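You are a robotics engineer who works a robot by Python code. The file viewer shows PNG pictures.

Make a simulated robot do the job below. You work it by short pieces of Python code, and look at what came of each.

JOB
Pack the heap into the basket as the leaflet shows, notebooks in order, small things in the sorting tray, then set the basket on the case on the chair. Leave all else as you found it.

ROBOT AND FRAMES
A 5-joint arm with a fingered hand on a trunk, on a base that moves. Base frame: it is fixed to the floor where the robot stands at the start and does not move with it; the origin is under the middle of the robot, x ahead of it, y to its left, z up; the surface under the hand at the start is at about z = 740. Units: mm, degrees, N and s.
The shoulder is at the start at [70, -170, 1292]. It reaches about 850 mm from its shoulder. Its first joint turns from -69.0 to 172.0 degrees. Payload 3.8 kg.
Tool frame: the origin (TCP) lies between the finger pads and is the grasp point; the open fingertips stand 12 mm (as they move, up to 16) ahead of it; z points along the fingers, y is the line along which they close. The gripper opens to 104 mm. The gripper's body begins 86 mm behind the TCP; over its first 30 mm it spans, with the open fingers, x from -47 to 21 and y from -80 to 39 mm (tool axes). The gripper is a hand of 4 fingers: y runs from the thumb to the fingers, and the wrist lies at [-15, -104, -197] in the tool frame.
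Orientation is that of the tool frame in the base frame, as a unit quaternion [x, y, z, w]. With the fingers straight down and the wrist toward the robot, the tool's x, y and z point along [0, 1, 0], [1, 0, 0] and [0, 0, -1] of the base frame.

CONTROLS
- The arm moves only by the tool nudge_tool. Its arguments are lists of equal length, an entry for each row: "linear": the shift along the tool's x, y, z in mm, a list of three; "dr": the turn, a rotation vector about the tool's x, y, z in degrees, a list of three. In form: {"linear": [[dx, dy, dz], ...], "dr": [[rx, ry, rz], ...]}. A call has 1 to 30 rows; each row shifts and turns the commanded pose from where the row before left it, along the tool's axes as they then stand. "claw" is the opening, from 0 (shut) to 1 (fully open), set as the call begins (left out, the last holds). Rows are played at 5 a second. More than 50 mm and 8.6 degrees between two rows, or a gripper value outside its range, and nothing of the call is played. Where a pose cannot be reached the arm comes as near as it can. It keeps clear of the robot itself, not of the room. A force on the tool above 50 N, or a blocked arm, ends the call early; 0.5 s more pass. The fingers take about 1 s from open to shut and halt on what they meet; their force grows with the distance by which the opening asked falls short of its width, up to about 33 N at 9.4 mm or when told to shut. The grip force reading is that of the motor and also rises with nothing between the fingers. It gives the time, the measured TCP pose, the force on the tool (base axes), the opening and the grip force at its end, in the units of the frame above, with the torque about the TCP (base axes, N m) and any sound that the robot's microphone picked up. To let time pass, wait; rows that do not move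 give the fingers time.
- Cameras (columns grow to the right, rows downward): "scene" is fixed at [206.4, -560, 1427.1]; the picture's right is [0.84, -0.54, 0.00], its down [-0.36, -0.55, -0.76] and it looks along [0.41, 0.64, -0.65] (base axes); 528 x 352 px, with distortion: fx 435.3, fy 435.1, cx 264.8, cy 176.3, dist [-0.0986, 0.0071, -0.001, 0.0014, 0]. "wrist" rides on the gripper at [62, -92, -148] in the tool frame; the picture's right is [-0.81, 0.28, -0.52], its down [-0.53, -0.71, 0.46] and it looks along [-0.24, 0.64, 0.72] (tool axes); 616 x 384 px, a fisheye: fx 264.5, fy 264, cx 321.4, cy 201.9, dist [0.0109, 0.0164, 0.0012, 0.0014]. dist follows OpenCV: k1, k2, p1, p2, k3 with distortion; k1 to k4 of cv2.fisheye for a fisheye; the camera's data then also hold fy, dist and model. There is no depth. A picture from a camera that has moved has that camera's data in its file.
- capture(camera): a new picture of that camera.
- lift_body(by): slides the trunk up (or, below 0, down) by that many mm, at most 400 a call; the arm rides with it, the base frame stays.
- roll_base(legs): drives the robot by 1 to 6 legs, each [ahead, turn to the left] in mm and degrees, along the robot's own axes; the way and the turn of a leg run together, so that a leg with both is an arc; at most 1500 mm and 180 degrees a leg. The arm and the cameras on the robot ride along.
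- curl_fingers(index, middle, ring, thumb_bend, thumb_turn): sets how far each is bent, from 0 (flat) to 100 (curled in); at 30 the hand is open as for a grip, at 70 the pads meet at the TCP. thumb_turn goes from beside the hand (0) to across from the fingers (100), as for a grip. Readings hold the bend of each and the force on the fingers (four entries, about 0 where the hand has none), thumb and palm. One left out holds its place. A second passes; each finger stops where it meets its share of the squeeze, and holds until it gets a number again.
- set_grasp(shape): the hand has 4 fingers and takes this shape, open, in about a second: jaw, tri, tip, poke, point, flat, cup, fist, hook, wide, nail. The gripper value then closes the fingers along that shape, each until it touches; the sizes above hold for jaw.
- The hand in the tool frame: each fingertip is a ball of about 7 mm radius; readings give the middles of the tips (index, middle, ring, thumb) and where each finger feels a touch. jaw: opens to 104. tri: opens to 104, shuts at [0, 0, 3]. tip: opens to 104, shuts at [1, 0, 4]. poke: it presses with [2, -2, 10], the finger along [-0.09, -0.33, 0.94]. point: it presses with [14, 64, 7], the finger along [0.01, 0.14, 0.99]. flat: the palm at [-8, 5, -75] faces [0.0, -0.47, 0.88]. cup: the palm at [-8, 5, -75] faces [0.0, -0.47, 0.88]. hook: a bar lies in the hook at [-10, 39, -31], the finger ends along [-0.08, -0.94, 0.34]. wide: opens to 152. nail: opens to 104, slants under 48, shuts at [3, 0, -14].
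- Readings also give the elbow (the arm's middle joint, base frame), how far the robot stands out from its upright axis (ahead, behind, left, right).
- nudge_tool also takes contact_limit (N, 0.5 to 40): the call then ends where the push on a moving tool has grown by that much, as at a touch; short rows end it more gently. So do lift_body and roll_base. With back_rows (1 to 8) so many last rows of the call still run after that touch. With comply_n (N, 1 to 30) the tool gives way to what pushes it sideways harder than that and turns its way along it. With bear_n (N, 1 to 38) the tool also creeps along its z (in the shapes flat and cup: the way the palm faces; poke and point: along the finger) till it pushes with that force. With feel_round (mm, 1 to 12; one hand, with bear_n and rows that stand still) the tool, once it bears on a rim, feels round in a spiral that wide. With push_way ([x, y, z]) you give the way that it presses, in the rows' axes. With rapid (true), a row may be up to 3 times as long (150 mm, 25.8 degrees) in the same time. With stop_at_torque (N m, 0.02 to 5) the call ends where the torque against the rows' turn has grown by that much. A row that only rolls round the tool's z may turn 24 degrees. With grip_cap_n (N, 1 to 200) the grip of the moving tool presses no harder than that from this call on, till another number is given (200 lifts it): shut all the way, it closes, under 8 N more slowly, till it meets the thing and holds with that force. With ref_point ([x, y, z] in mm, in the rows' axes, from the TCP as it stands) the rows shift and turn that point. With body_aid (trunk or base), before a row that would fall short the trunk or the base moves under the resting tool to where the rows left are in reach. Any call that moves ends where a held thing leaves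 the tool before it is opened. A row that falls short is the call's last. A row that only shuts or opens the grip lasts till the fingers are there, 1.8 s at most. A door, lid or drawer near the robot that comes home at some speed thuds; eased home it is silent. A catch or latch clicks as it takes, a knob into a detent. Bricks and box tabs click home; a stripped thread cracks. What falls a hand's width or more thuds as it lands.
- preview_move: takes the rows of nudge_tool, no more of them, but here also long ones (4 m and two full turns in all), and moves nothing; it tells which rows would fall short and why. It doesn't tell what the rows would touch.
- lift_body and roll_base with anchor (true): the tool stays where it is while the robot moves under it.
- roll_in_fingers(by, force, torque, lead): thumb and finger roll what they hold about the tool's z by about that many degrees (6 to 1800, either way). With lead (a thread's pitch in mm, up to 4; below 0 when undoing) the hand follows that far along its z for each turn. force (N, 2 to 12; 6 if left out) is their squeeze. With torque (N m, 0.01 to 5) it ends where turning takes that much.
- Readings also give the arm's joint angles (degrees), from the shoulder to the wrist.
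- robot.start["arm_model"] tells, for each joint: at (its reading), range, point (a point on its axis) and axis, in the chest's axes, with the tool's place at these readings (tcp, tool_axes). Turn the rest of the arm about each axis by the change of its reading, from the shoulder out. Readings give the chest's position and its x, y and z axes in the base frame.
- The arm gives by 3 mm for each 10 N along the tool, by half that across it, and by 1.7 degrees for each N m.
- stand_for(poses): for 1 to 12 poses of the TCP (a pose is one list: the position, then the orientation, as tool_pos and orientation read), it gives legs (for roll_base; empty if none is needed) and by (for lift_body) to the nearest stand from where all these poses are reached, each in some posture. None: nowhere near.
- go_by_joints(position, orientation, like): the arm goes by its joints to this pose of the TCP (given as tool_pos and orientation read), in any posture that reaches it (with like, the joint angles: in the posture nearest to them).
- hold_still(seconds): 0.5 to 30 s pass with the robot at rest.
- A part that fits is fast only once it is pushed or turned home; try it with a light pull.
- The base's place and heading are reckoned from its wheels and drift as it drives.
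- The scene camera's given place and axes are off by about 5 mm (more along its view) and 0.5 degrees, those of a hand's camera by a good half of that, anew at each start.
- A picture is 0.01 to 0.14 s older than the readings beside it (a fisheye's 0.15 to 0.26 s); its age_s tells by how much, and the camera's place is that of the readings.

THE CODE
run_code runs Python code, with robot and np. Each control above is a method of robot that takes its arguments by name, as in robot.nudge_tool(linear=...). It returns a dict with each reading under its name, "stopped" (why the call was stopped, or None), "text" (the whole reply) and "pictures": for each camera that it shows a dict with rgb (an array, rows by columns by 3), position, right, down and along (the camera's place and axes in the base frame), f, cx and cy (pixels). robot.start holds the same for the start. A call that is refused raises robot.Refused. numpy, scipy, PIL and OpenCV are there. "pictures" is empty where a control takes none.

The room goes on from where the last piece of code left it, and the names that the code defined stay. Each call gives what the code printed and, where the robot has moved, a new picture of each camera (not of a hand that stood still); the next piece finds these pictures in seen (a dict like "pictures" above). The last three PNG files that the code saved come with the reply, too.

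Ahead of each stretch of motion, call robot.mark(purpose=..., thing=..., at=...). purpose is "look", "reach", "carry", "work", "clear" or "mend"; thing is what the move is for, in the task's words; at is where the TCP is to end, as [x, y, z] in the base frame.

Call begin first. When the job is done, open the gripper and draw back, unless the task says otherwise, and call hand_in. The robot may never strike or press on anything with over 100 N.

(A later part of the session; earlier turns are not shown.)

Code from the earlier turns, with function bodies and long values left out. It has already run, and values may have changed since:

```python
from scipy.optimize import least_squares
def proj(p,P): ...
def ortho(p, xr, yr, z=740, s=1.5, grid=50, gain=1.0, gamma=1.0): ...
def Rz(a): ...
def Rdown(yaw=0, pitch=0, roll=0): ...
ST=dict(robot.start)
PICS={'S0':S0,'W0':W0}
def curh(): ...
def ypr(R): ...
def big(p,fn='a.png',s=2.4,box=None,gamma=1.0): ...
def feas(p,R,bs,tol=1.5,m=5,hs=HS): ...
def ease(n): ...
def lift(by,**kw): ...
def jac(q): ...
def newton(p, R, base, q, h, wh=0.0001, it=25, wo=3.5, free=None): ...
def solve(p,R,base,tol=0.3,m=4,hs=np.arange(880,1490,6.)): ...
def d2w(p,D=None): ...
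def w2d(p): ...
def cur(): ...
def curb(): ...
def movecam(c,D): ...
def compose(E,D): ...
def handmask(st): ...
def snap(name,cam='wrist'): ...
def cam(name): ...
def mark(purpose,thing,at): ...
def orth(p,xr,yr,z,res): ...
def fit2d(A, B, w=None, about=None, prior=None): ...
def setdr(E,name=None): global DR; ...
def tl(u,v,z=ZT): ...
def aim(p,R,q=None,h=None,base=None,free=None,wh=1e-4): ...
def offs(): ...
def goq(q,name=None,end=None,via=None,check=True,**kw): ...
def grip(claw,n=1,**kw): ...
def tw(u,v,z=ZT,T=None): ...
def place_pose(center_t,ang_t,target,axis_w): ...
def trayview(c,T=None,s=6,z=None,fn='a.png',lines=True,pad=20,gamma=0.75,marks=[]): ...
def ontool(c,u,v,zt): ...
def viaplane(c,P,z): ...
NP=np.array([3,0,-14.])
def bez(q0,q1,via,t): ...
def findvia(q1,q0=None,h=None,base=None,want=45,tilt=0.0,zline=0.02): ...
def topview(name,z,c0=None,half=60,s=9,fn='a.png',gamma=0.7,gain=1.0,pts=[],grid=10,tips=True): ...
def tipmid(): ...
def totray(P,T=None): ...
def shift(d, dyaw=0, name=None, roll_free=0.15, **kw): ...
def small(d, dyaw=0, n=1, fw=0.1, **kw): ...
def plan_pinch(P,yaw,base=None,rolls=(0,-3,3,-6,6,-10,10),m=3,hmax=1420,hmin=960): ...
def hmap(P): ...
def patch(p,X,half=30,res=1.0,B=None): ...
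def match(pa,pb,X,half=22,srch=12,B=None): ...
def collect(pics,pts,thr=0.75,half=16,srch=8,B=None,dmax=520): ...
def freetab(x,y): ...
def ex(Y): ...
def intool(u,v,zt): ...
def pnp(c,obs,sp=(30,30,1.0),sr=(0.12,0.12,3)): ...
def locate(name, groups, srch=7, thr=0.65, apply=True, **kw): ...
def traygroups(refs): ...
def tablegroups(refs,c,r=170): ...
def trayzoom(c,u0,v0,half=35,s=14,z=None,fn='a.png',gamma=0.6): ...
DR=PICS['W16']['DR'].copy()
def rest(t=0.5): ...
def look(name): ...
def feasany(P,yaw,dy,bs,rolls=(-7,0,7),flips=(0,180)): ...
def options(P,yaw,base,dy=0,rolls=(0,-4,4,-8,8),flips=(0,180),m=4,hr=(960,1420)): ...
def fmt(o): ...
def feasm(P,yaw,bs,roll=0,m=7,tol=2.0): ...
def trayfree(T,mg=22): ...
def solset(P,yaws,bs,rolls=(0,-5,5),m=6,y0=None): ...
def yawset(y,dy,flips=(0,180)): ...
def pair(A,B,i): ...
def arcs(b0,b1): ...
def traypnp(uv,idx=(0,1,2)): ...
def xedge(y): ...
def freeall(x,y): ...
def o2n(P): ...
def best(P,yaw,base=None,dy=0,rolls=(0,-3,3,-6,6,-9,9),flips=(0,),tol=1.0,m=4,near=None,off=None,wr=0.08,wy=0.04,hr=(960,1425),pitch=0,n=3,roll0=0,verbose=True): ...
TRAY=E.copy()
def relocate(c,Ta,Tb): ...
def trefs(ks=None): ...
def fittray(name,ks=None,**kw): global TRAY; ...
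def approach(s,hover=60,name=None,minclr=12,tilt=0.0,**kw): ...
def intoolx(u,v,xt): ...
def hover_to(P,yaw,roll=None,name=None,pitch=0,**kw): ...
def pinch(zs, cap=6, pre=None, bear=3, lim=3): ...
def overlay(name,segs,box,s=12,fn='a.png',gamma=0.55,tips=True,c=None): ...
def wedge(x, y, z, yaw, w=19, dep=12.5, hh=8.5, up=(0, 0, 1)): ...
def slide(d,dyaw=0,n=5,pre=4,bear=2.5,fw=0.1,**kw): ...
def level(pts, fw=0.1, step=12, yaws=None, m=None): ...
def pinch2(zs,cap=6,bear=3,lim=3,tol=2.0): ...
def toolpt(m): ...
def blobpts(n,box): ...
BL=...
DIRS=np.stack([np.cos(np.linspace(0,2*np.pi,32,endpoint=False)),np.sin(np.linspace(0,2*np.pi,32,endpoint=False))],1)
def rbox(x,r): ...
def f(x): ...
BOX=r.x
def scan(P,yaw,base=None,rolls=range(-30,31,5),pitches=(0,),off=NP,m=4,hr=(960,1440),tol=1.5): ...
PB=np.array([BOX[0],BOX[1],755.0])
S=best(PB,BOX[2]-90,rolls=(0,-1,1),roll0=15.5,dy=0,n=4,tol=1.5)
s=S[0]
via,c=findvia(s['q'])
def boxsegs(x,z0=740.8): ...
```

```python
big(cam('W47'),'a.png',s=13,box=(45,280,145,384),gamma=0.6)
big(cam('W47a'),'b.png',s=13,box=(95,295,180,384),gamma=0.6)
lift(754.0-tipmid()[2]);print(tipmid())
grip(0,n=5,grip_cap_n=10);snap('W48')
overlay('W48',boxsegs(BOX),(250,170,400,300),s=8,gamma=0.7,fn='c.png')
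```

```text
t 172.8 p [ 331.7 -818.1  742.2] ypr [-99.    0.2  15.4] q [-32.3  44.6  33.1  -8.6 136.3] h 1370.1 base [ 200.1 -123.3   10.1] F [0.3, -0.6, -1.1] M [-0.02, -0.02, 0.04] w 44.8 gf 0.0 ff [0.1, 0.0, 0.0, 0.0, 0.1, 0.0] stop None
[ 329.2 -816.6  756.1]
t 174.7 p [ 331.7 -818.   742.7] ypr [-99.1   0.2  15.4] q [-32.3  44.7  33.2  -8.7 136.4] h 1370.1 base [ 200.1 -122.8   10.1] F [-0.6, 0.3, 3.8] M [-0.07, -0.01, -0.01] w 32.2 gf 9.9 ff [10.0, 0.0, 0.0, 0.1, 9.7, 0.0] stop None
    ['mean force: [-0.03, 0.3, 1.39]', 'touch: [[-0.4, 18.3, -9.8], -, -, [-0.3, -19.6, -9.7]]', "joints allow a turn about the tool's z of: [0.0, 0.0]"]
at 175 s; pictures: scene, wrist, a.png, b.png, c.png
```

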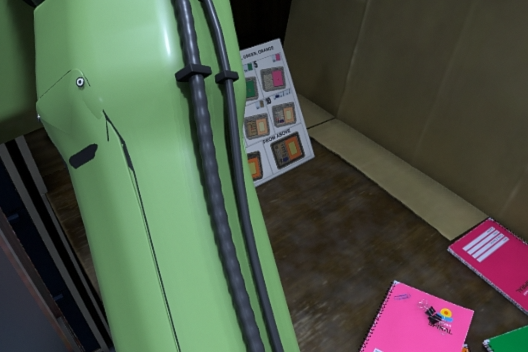

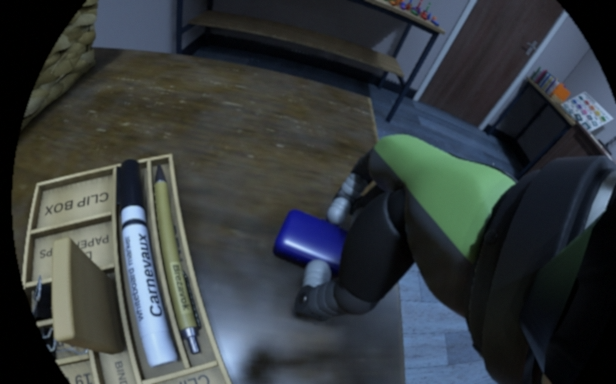

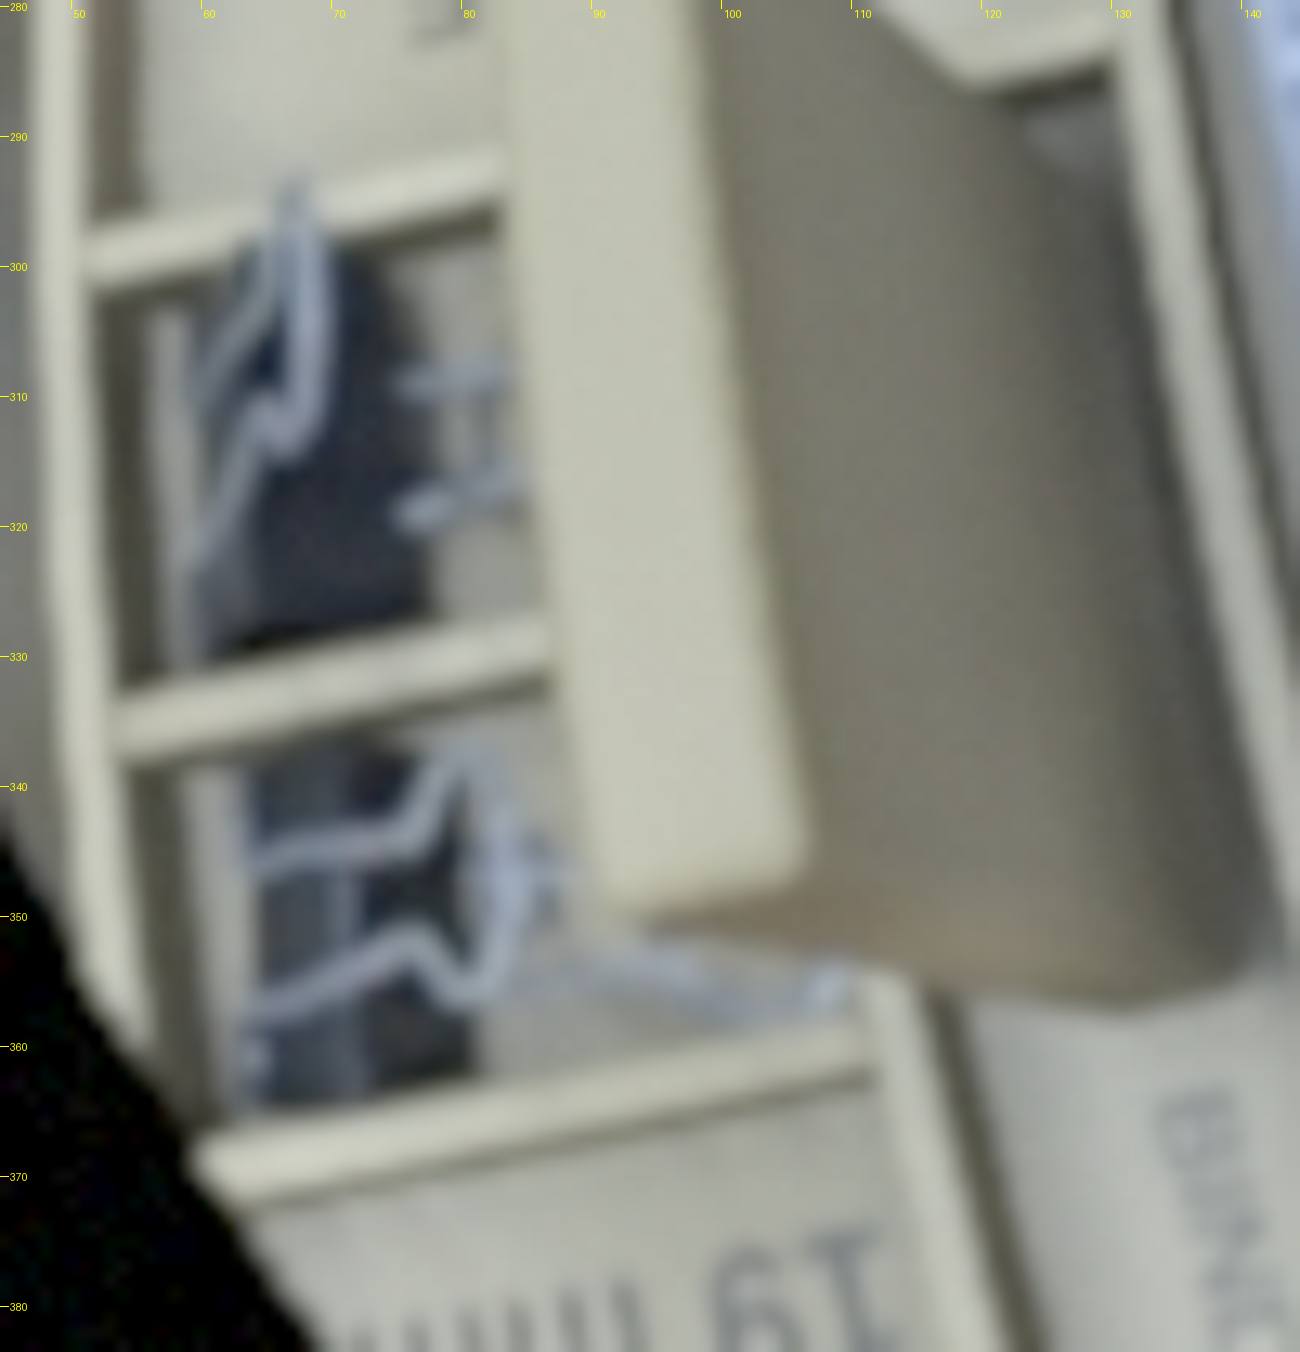

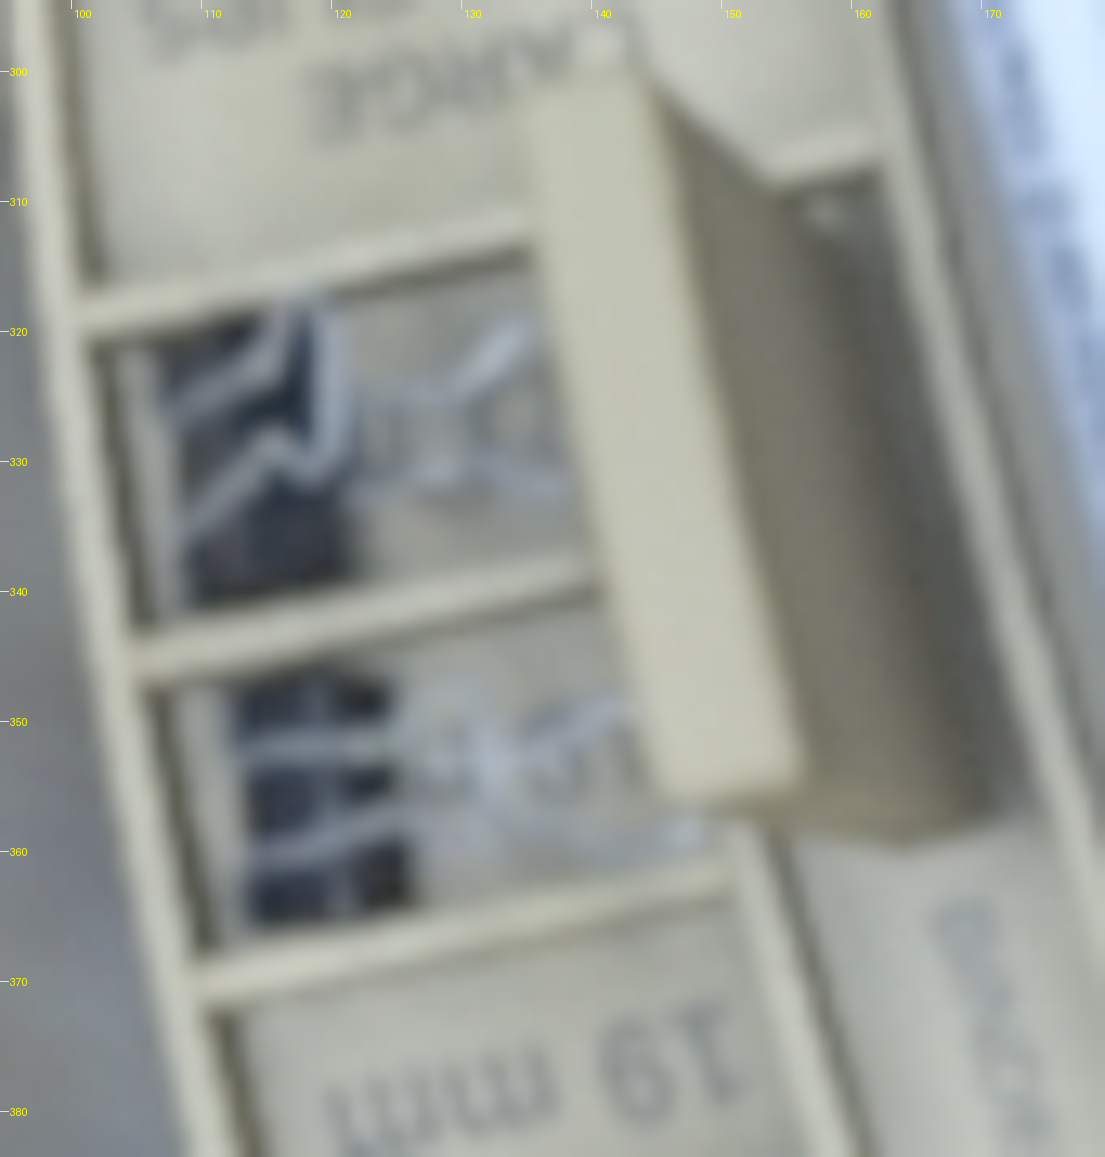

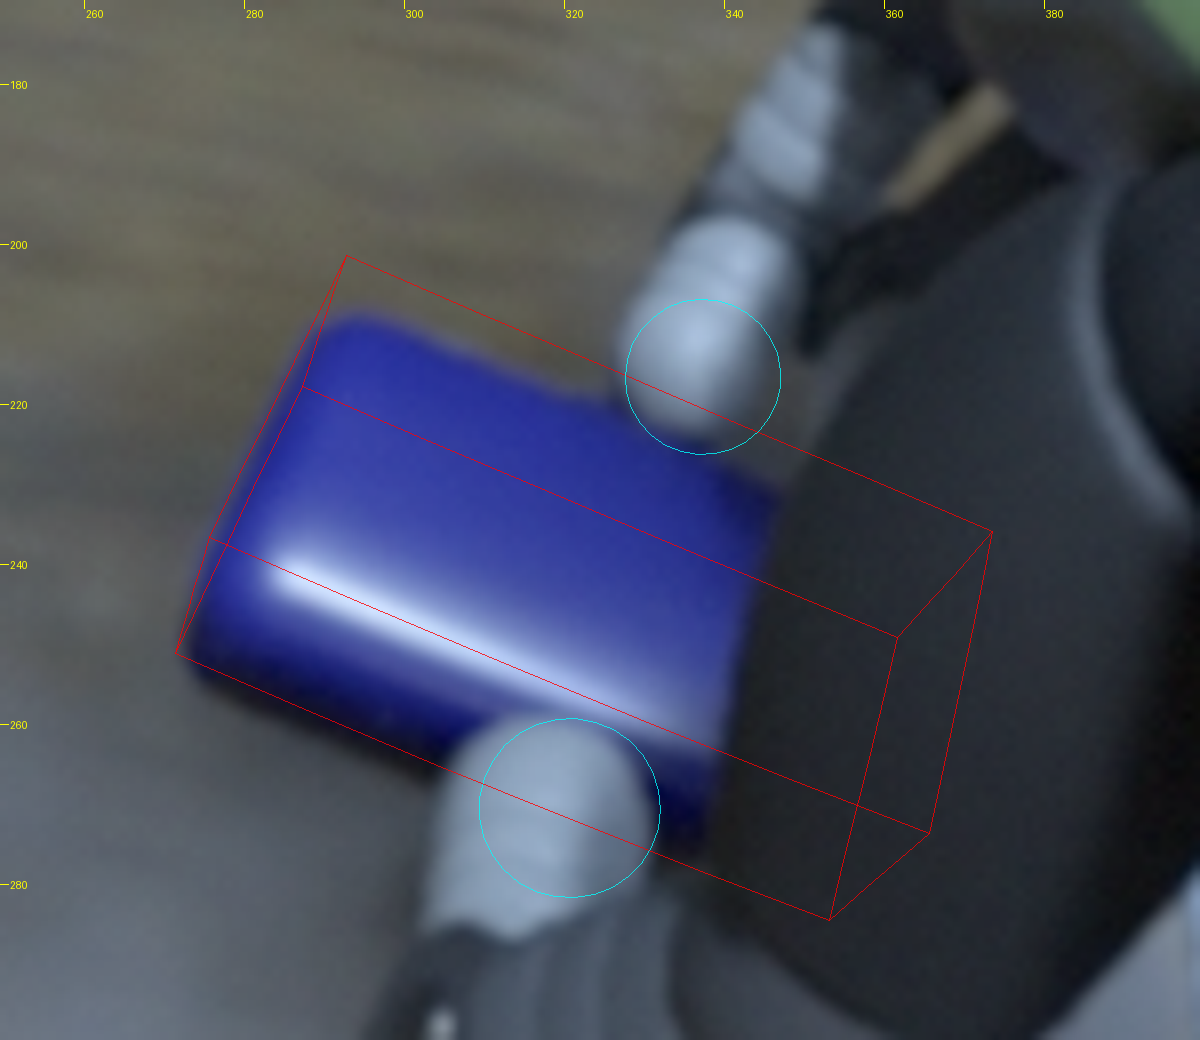

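```python
BL['W47']=blobpts('W47',(262,222,300,282));BL['W47a']=blobpts('W47a',(258,260,292,306))
def f(x):
    P=rbox(x,x[6]);out=[]
    for n in BL:
        D=DIRS if n not in ('W47','W47a') else DIRS[(DIRS@[0.92,0.39]<0.02)]
        e=(proj(cam(n),P)@D.T).max(0)-(BL[n]@D.T).max(0)
        k=list(BL).index(n);e=e+D@x[7+2*k:9+2*k];out+=[e,x[7+2*k:9+2*k]*0.7]
    return np.concatenate(out)
r=least_squares(f,np.r_[BOX[:7],np.zeros(12)],loss='soft_l1');print(r.x,np.abs(r.fun).mean())
r2=least_squares(lambda x:np.r_[f(x),(x[4]-36.5)*5],r.x,loss='soft_l1');print(r2.x,np.abs(r2.fun).mean())
big(cam('W48'),'a.png',s=11,box=(265,180,375,300),gamma=0.5)
```

```text
[ 331.5 -817.4   -8.5   62.    33.8   22.4    7.1   -0.1   -0.4   -1.2   -0.5   -2.1    0.1   -1.    -0.1    0.2    1.     4.1   -1.9] 0.34780746199179496
[ 331.6 -817.3   -8.8   63.3   36.4   23.5    9.3   -0.4   -0.4   -1.5   -0.6   -2.5    0.1   -1.3   -0.1    0.5    1.2    4.4   -1.7] 0.3921139593056445
at 175 s; pictures: a.png
```

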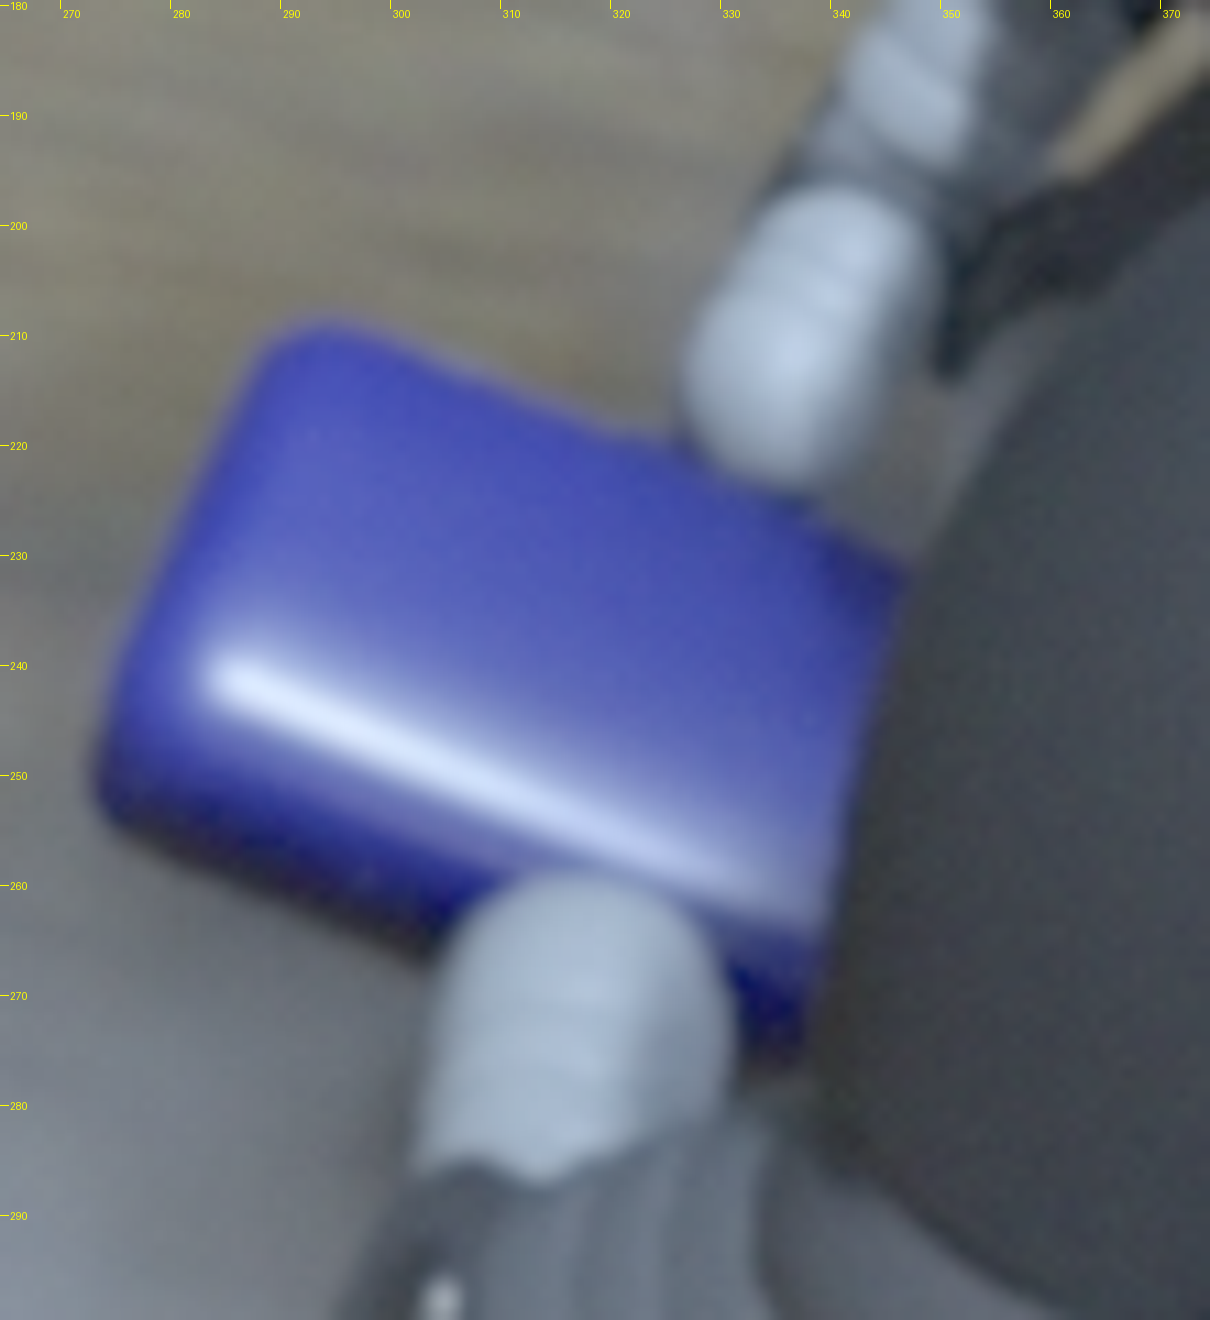

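```python
p0,R0=cur();mB=R0.T@(Rz(-99.1)@[-0.65,0,0]+[0,0,-1.9]);print(mB)  # middle of the box's underside
S=best(tw(167.3,82,744),TRAY[2],rolls=(0,),roll0=15.4,off=mB,tol=1.5);s=S[0]
mark('carry','clip box',s['p'])
lift(35)
via,c=findvia(s['q'])
goq(s['q'],via=via)
snap('W49a')
lift(770-toolpt(mB)[2]);look('W49');print(totray(toolpt(mB)))
c=fittray('W49');print(totray(toolpt(mB)))
trayview(c,s=6)
```

```text
[-0.5 -0.7  1.8]
   0.9 yaw -54(+0) roll 15 h 1252 m 18 q [-48, 68, 58, 3, 127] err 0.1
t 175.7 p [ 332.  -816.1  774.7] ypr [-99.    0.   15.5] q [-32.   44.5  32.7  -8.4 136.1] h 1404.9 base [ 200.  -124.4   10.1] F [0.6, -0.5, -0.8] M [0.0, 0.04, 0.02] w 31.2 gf 10.0 ff [9.7, 0.0, 0.0, 0.0, 8.2, 0.0] stop None
    ['touch: [[-0.7, 18.9, -7.6], -, -, [0.2, -19.4, -8.7]]']
via [-1.  -1.   1.8  1.1  0. ] clear [-4, 4, 41, 45, 54, 45, 54, 58, 67, 76, 84, 93, 102, 110, 119] tilt 17.4
t 177.6 p [ 521.  -793.6  898.9] ypr [-55.    0.2  15.4] q [-47.5  67.5  57.1   3.2 127.3] h 1404.9 base [ 199.8 -123.9   10.1] F [0.2, 0.0, 0.0] M [0.0, 0.01, -0.05] w 31.0 gf 9.9 ff [9.7, 0.0, 0.0, 0.0, 8.0, 0.0] stop None
    ['touch: [[0.5, 18.4, -8.1], -, -, [-1.3, -18.9, -8.6]]', "joints allow a turn about the tool's z of: [0.0, 0.0]"]
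t 179.6 p [ 522.  -794.3  773.4] ypr [-55.1   0.   15.5] q [-47.7  67.7  57.1   3.3 127.6] h 1277.3 base [ 200.7 -123.4   10.1] F [-0.3, -0.9, 0.2] M [-0.01, -0.01, -0.01] w 31.0 gf 9.7 ff [10.5, 0.1, 0.0, 0.0, 8.9, 0.1] stop None
    ['touch: [[1.6, 18.2, -7.9], -, -, [-0.7, -19.0, -8.8]]']
[171.1  79.4 771.2]
located: n 5 inliers 3 med 0.96 fix [0.5, 1.89, 0.28, -0.01, -0.01, 0.4]
tray [ 357.9 -700.2  -55.4] dz -0.3
[170.   81.6 771.2]
at 180 s; pictures: scene, wrist, a.png
```

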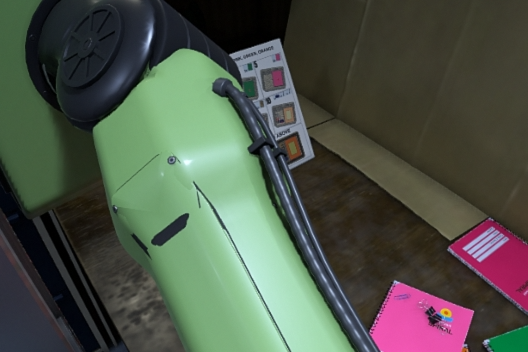

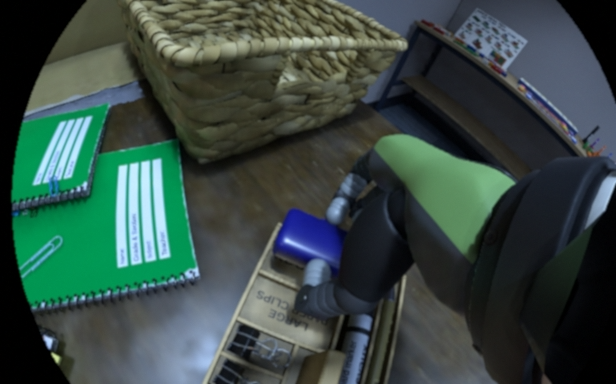

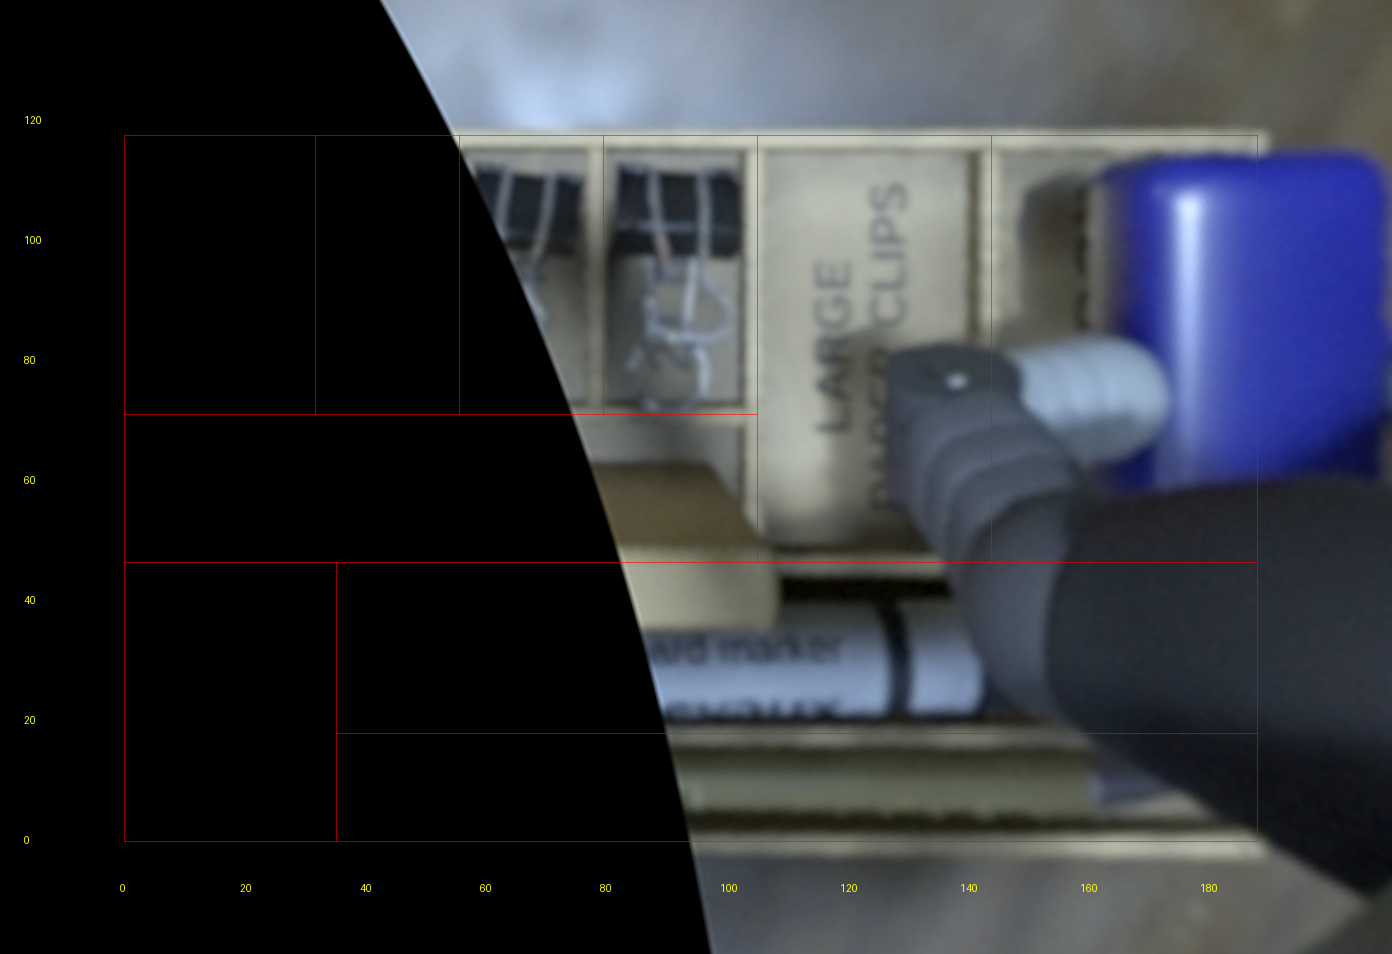

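```python
d=tw(166.7,81.8,0)-toolpt(mB);print(d)
small((d[0],d[1],0),dyaw=TRAY[2]-ypr(cur()[1])[0])
lift(757-toolpt(mB)[2]);print(totray(toolpt(mB)))
r=lift(-17,contact_limit=2);print(totray(toolpt(mB)))
look('W50');trayzoom(cam('W50'),160,85,half=50,s=10)
```

```text
[  -1.7    2.8 -771.2]
small: lean [ 0.1 -1.7  0.1] err 0.16
t 180.6 p [ 518.8 -790.   771.8] ypr [-55.6   0.1  13.8] q [-49.3  68.5  59.4   0.3 128.5] h 1277.3 base [ 201.  -123.4   10.1] F [0.5, -0.3, -0.3] M [0.01, 0.01, -0.01] w 31.0 gf 10.4 ff [10.6, 0.0, 0.0, 0.0, 8.9, 0.1] stop None
    ['touch: [[0.4, 19.8, -7.7], -, -, [-1.4, -19.5, -9.4]]', "joints allow a turn about the tool's z of: [0.0, 0.0]"]
t 181.3 p [ 519.2 -790.8  758.5] ypr [-55.6   0.1  14. ] q [-49.2  68.5  59.4   0.2 128.4] h 1264.7 base [ 201.2 -124.3   10.1] F [-0.2, 0.5, -0.7] M [-0.02, 0.01, -0.02] w 31.0 gf 9.7 ff [10.6, 0.1, 0.0, 0.0, 8.9, 0.1] stop None
    ['touch: [[0.7, 18.8, -7.7], -, -, [-0.8, -19.3, -8.7]]']
[165.6  81.1 756.6]
t 183.0 p [ 520.1 -791.   745.5] ypr [-55.6   0.1  14. ] q [-48.9  68.4  59.2   0.3 128.2] h 1251.9 base [ 201.2 -123.6   10.1] F [-1.0, -0.1, 1.1] M [-0.02, 0.02, 0.01] w 31.4 gf 10.1 ff [14.8, 0.0, 0.0, 0.1, 9.3, 0.0] stop the force on the tool changed by as much as was asked; the commanded pose is now the measured one
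    ['touch: [[2.5, 18.0, -9.1], -, -, [0.4, -19.6, -9.1]]', 'stopped: the force on the tool changed by as much as was asked; the commanded pose is now the measured one']
[166.2  81.8 743.6]
at 183 s; pictures: scene, wrist, a.png
```

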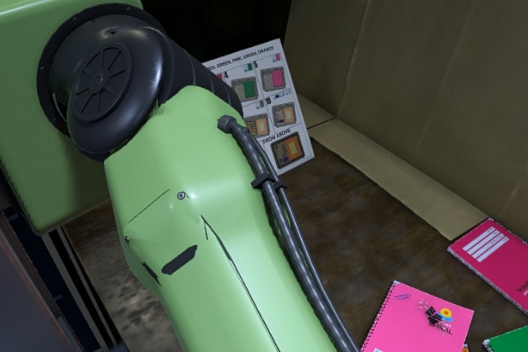

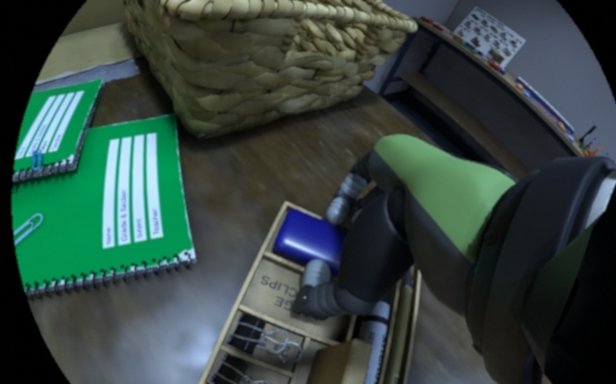

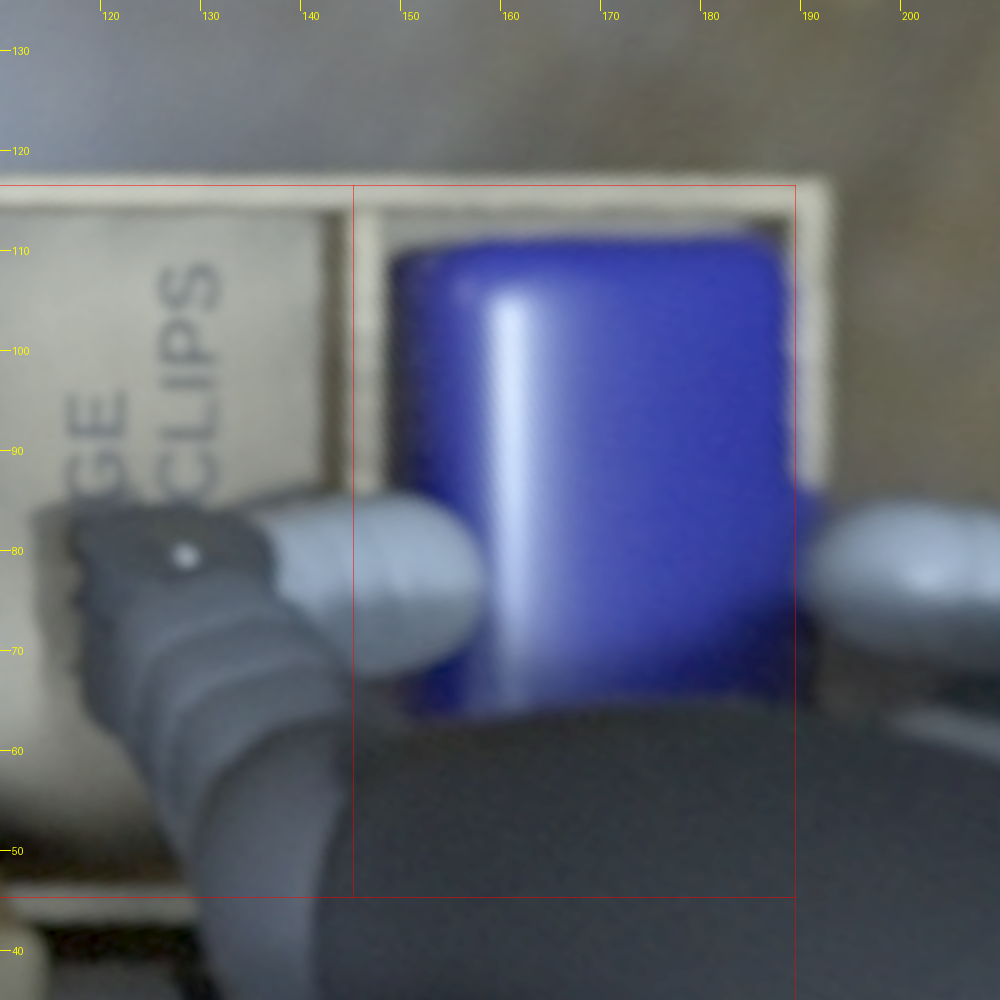

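```python
mark('clear','clip box',cur()[0]+[0,0,70])
grip(0.42,n=2)
lift(70);look('W51')
c=fittray('W51');trayview(c,s=6,lines=False)
for nm,P,yw in (('P3',(625,-594,755.5),19),('p3',(682,-622,764),-100),('P1',(650,-468,760),-100),('P2',(596,-520,762),-30),('p2',(580,-508,760),-132)):
    for f in (0,180): print(nm,yw+f,scan(P,yw+f,rolls=range(-9,10,3),hr=(960,1450)))
```

```text
t 184.9 p [ 519.8 -790.8  745.4] ypr [-55.6   0.1  14. ] q [-48.9  68.3  59.2   0.3 128.2] h 1251.9 base [ 201.1 -123.4   10.1] F [0.7, -0.9, -0.6] M [-0.02, -0.03, 0.02] w 43.2 gf 0.0 ff [0.1, 0.1, 0.0, 0.0, 0.1, 0.0] stop None
    ['mean force: [0.04, -0.17, 0.32]', "joints allow a turn about the tool's z of: [0.0, 0.0]"]
t 186.1 p [ 519.5 -791.2  816.5] ypr [-55.6   0.1  14. ] q [-49.   68.3  59.3   0.3 128.2] h 1322.3 base [ 199.8 -123.    10.1] F [-0.9, -0.1, 0.1] M [0.01, -0.01, -0.02] w 43.2 gf 0.2 ff [0.0, 0.1, 0.0, 0.1, 0.0, 0.1] stop None
too few 3
P3 19 {(0, 9): (1180, 1180)}
P3 199 {(0, 9): (1332, 1336)}
p3 -100 {(0, -9): (1240, 1268), (0, -6): (1252, 1280), (0, -3): (1264, 1292), (0, 0): (1272, 1300), (0, 3): (1280, 1304), (0, 6): (1280, 1304), (0, 9): (1280, 1304)}
p3 80 {(0, -9): (1056, 1060), (0, -6): (1044, 1048), (0, -3): (1028, 1036), (0, 0): (1012, 1020), (0, 3): (992, 1000), (0, 6): (964, 976)}
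P1 -100 {}
P1 80 {(0, -9): (1140, 1144), (0, -6): (1136, 1140), (0, -3): (1132, 1136), (0, 0): (1124, 1128), (0, 3): (1116, 1124), (0, 6): (1108, 1116), (0, 9): (1100, 1108)}
P2 -30 {(0, -9): (1284, 1320), (0, -6): (1304, 1348), (0, -3): (1328, 1384), (0, 0): (1352, 1448), (0, 3): (1200, 1448), (0, 6): (1208, 1212), (0, 9): (1216, 1224)}
P2 150 {}
p2 -132 {(0, -9): (1380, 1408), (0, -6): (1364, 1396), (0, -3): (1348, 1380), (0, 0): (1324, 1360), (0, 3): (1300, 1336), (0, 6): (1288, 1308), (0, 9): (1280, 1280)}
p2 48 {(0, 9): (1192, 1192)}
at 187 s; pictures: scene, wrist, a.png
```

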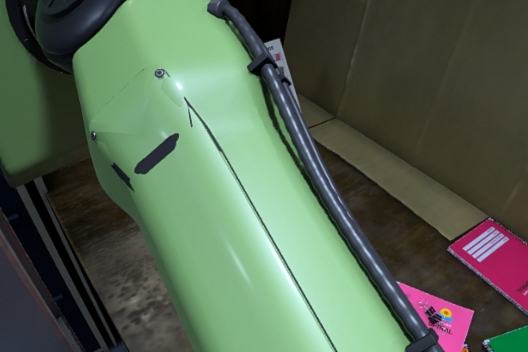

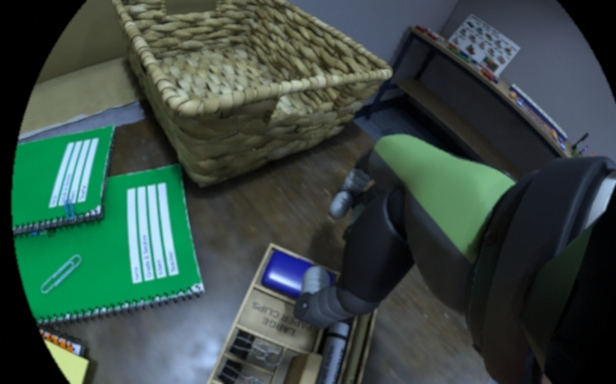

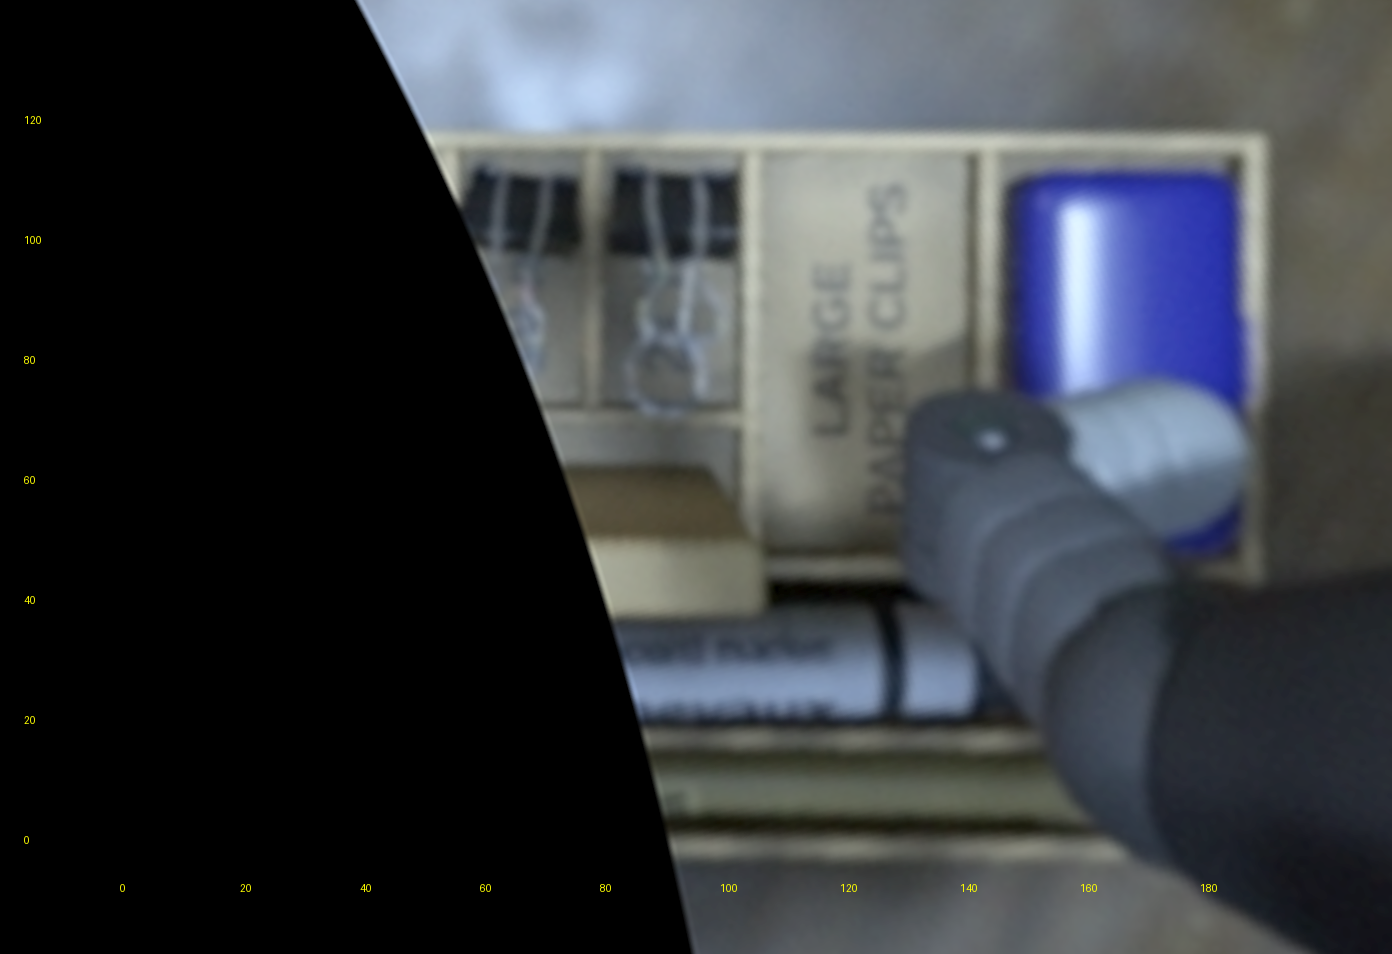

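```python
p=robot.capture(camera='scene')['pictures']['scene'];PICS['S51']=p
big(p,'a.png',s=9,box=(380,270,500,352),gamma=0.8)
ortho(cam('W34'),(620,740),(-420,-300),z=766,s=9,grid=10,gamma=0.8).save('b.png')
ortho(cam('W31'),(620,740),(-420,-300),z=766,s=9,grid=10,gamma=0.8).save('c.png')
print(DR)
```

```text
[8.7 1.5 1.8]
at 187 s; pictures: a.png, b.png, c.png
```

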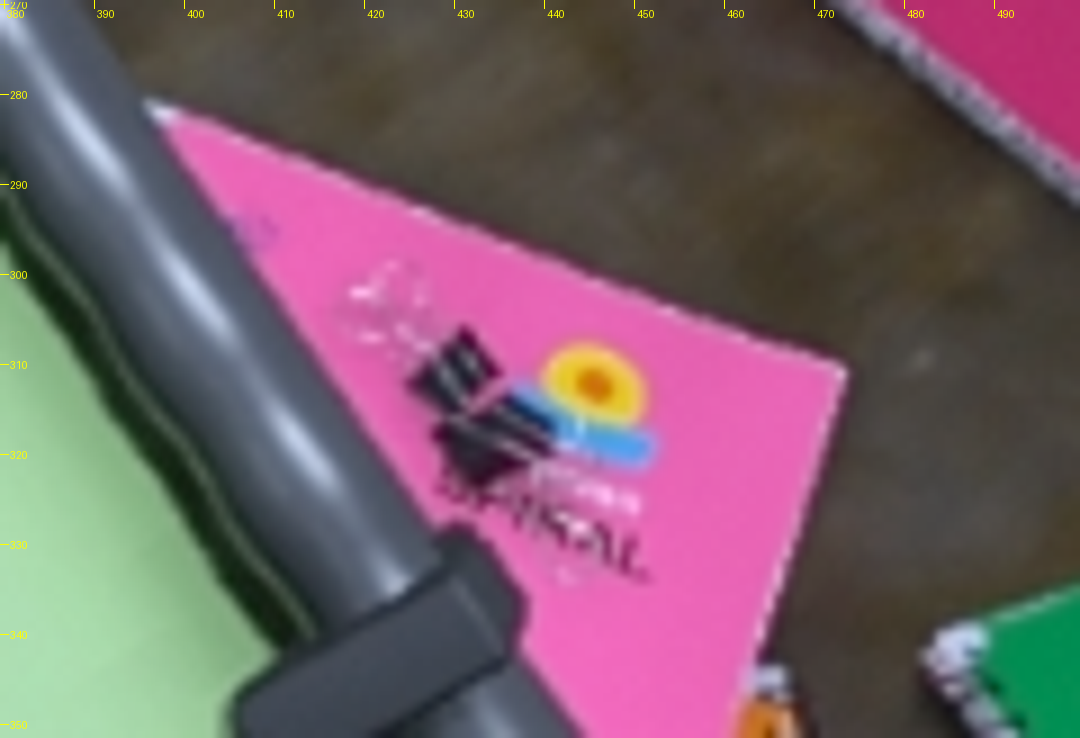

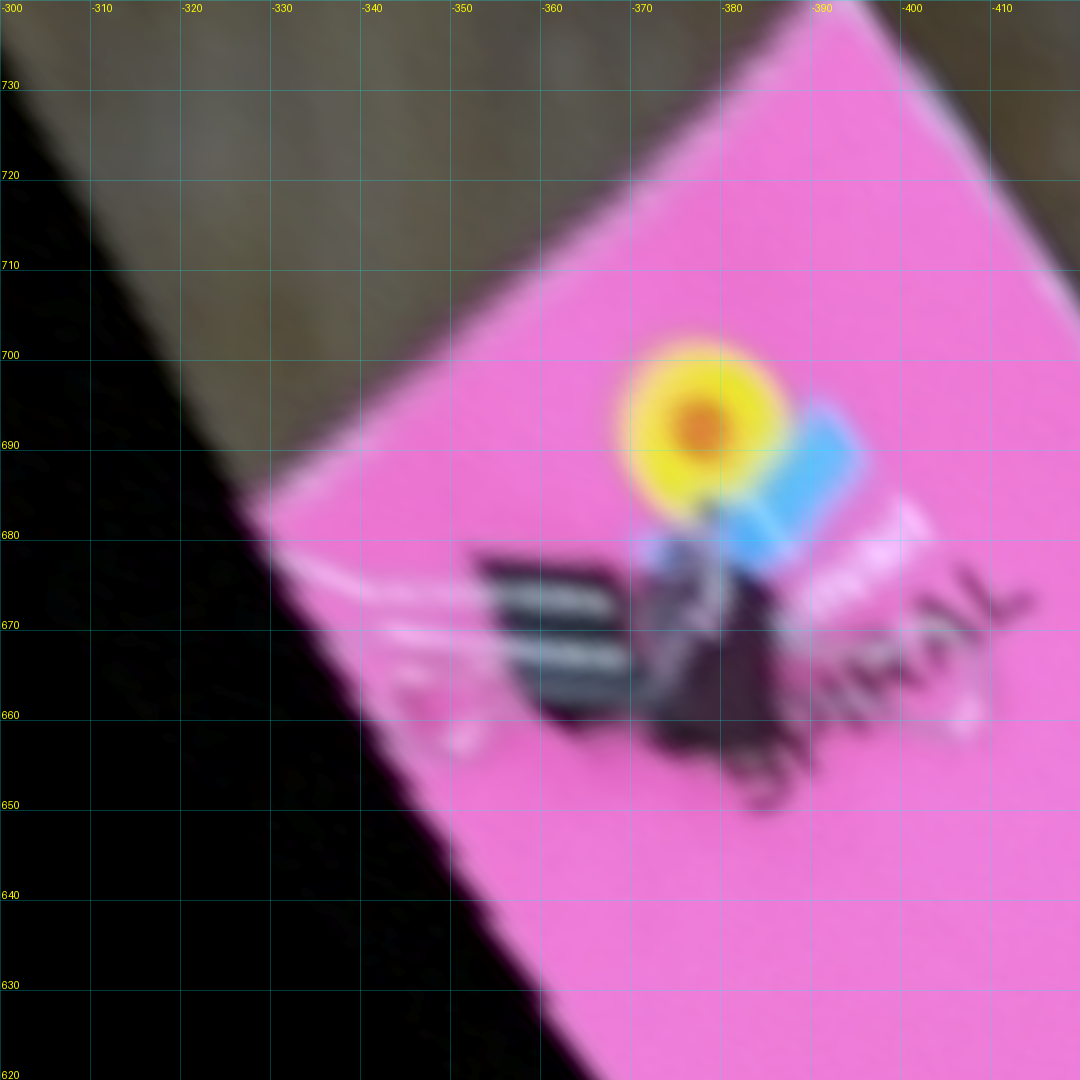

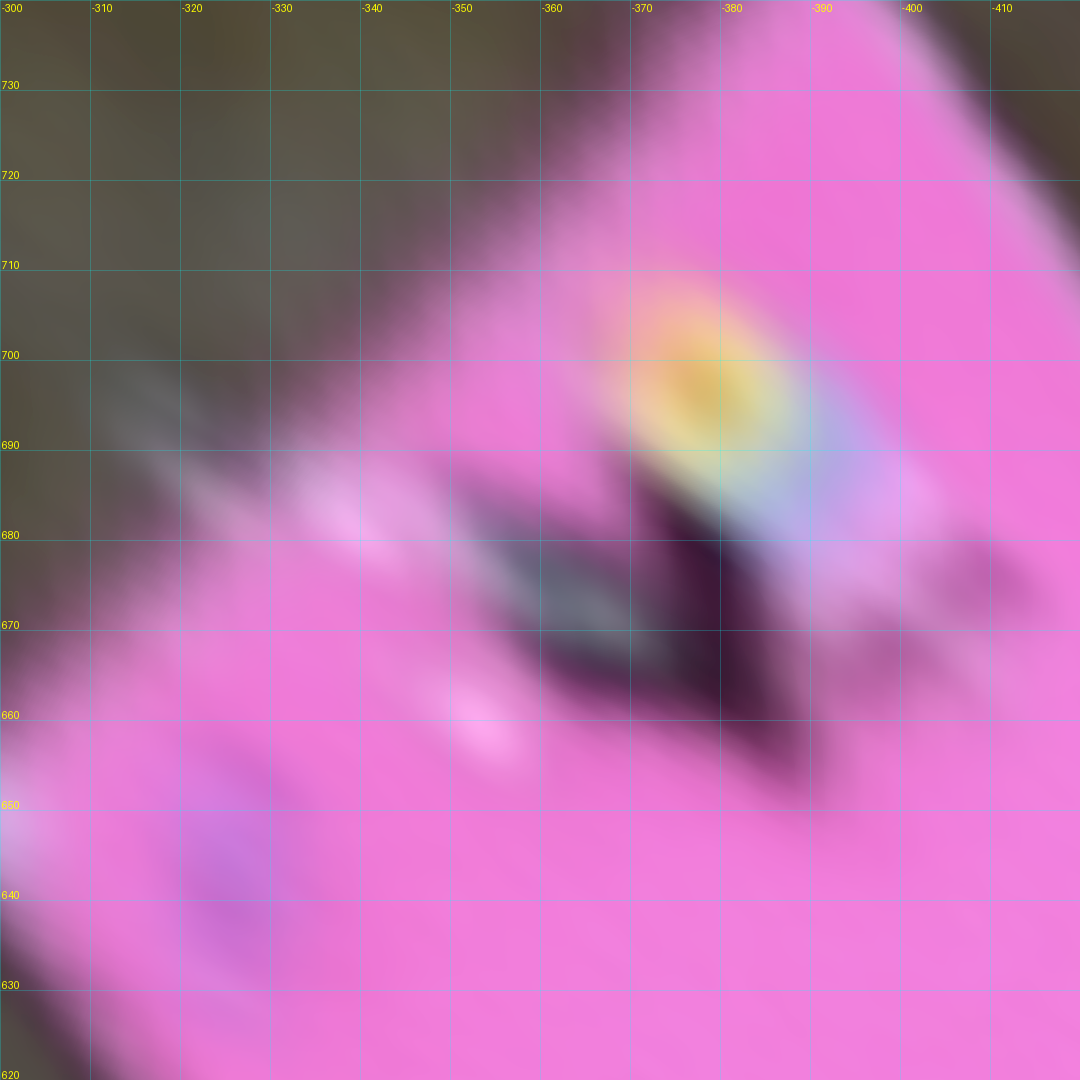

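```python
for yw in (-15,-25,-35): print(yw,scan((665,-378,768),yw,rolls=range(-12,13,3),pitches=(0,4),hr=(960,1440)))
print('s2',scan(tw(44.5,104,758),TRAY[2],rolls=range(-12,13,3),hr=(960,1450)))
print('s1',scan(tw(22,104,758),TRAY[2],rolls=range(-12,13,3),hr=(960,1450)))
for yw in (-160,-175,170): print(yw,scan((665,-360,768),yw,rolls=range(-12,13,3),pitches=(0,-4),hr=(960,1440)))
```

```text
-15 {(0, -12): (1148, 1176), (0, -9): (1188, 1220), (0, -6): (1232, 1272), (0, -3): (1276, 1328), (0, 0): (1332, 1416), (0, 3): (1408, 1436), (0, 6): (1128, 1132), (0, 9): (1120, 1128), (0, 12): (1112, 1120), (4, -12): (1108, 1132), (4, -9): (1148, 1172), (4, -6): (1184, 1212), (4, -3): (1220, 1260), (4, 0): (1260, 1316), (4, 3): (1120, 1404), (4, 6): (1108, 1436), (4, 9): (1100, 1108), (4, 12): (1096, 1104)}
-25 {(0, -12): (1088, 1088), (0, -9): (1112, 1136), (0, -6): (1152, 1180), (0, -3): (1188, 1220), (0, 0): (1224, 1260), (0, 3): (1260, 1304), (0, 6): (1296, 1360), (0, 9): (1344, 1436), (0, 12): (1124, 1436), (4, -9): (1064, 1088), (4, -6): (1108, 1128), (4, -3): (1140, 1164), (4, 0): (1168, 1200), (4, 3): (1196, 1232), (4, 6): (1224, 1268), (4, 9): (1256, 1312), (4, 12): (1104, 1384)}
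-35 {(0, -6): (1096, 1096), (0, -3): (1112, 1140), (0, 0): (1148, 1176), (0, 3): (1176, 1208), (0, 6): (1204, 1236), (0, 9): (1228, 1264), (0, 12): (1248, 1296), (4, -3): (1072, 1080), (4, 0): (1096, 1116), (4, 3): (1124, 1148), (4, 6): (1148, 1172), (4, 9): (1168, 1196), (4, 12): (1184, 1216)}
s2 {(0, -12): (1344, 1380), (0, -9): (1340, 1384), (0, -6): (1324, 1388), (0, -3): (1276, 1392), (0, 0): (1292, 1384), (0, 6): (1448, 1448), (0, 9): (1436, 1448), (0, 12): (1432, 1448)}
s1 {(0, -12): (1316, 1352), (0, -9): (1304, 1352), (0, -6): (1276, 1344)}
-160 {(0, -3): (1332, 1368), (0, 0): (1332, 1344), (-4, -3): (1388, 1388), (-4, 0): (1332, 1392), (-4, 3): (1328, 1332)}
-175 {}
170 {}
at 187 s; pictures: none, as the robot has not moved
```

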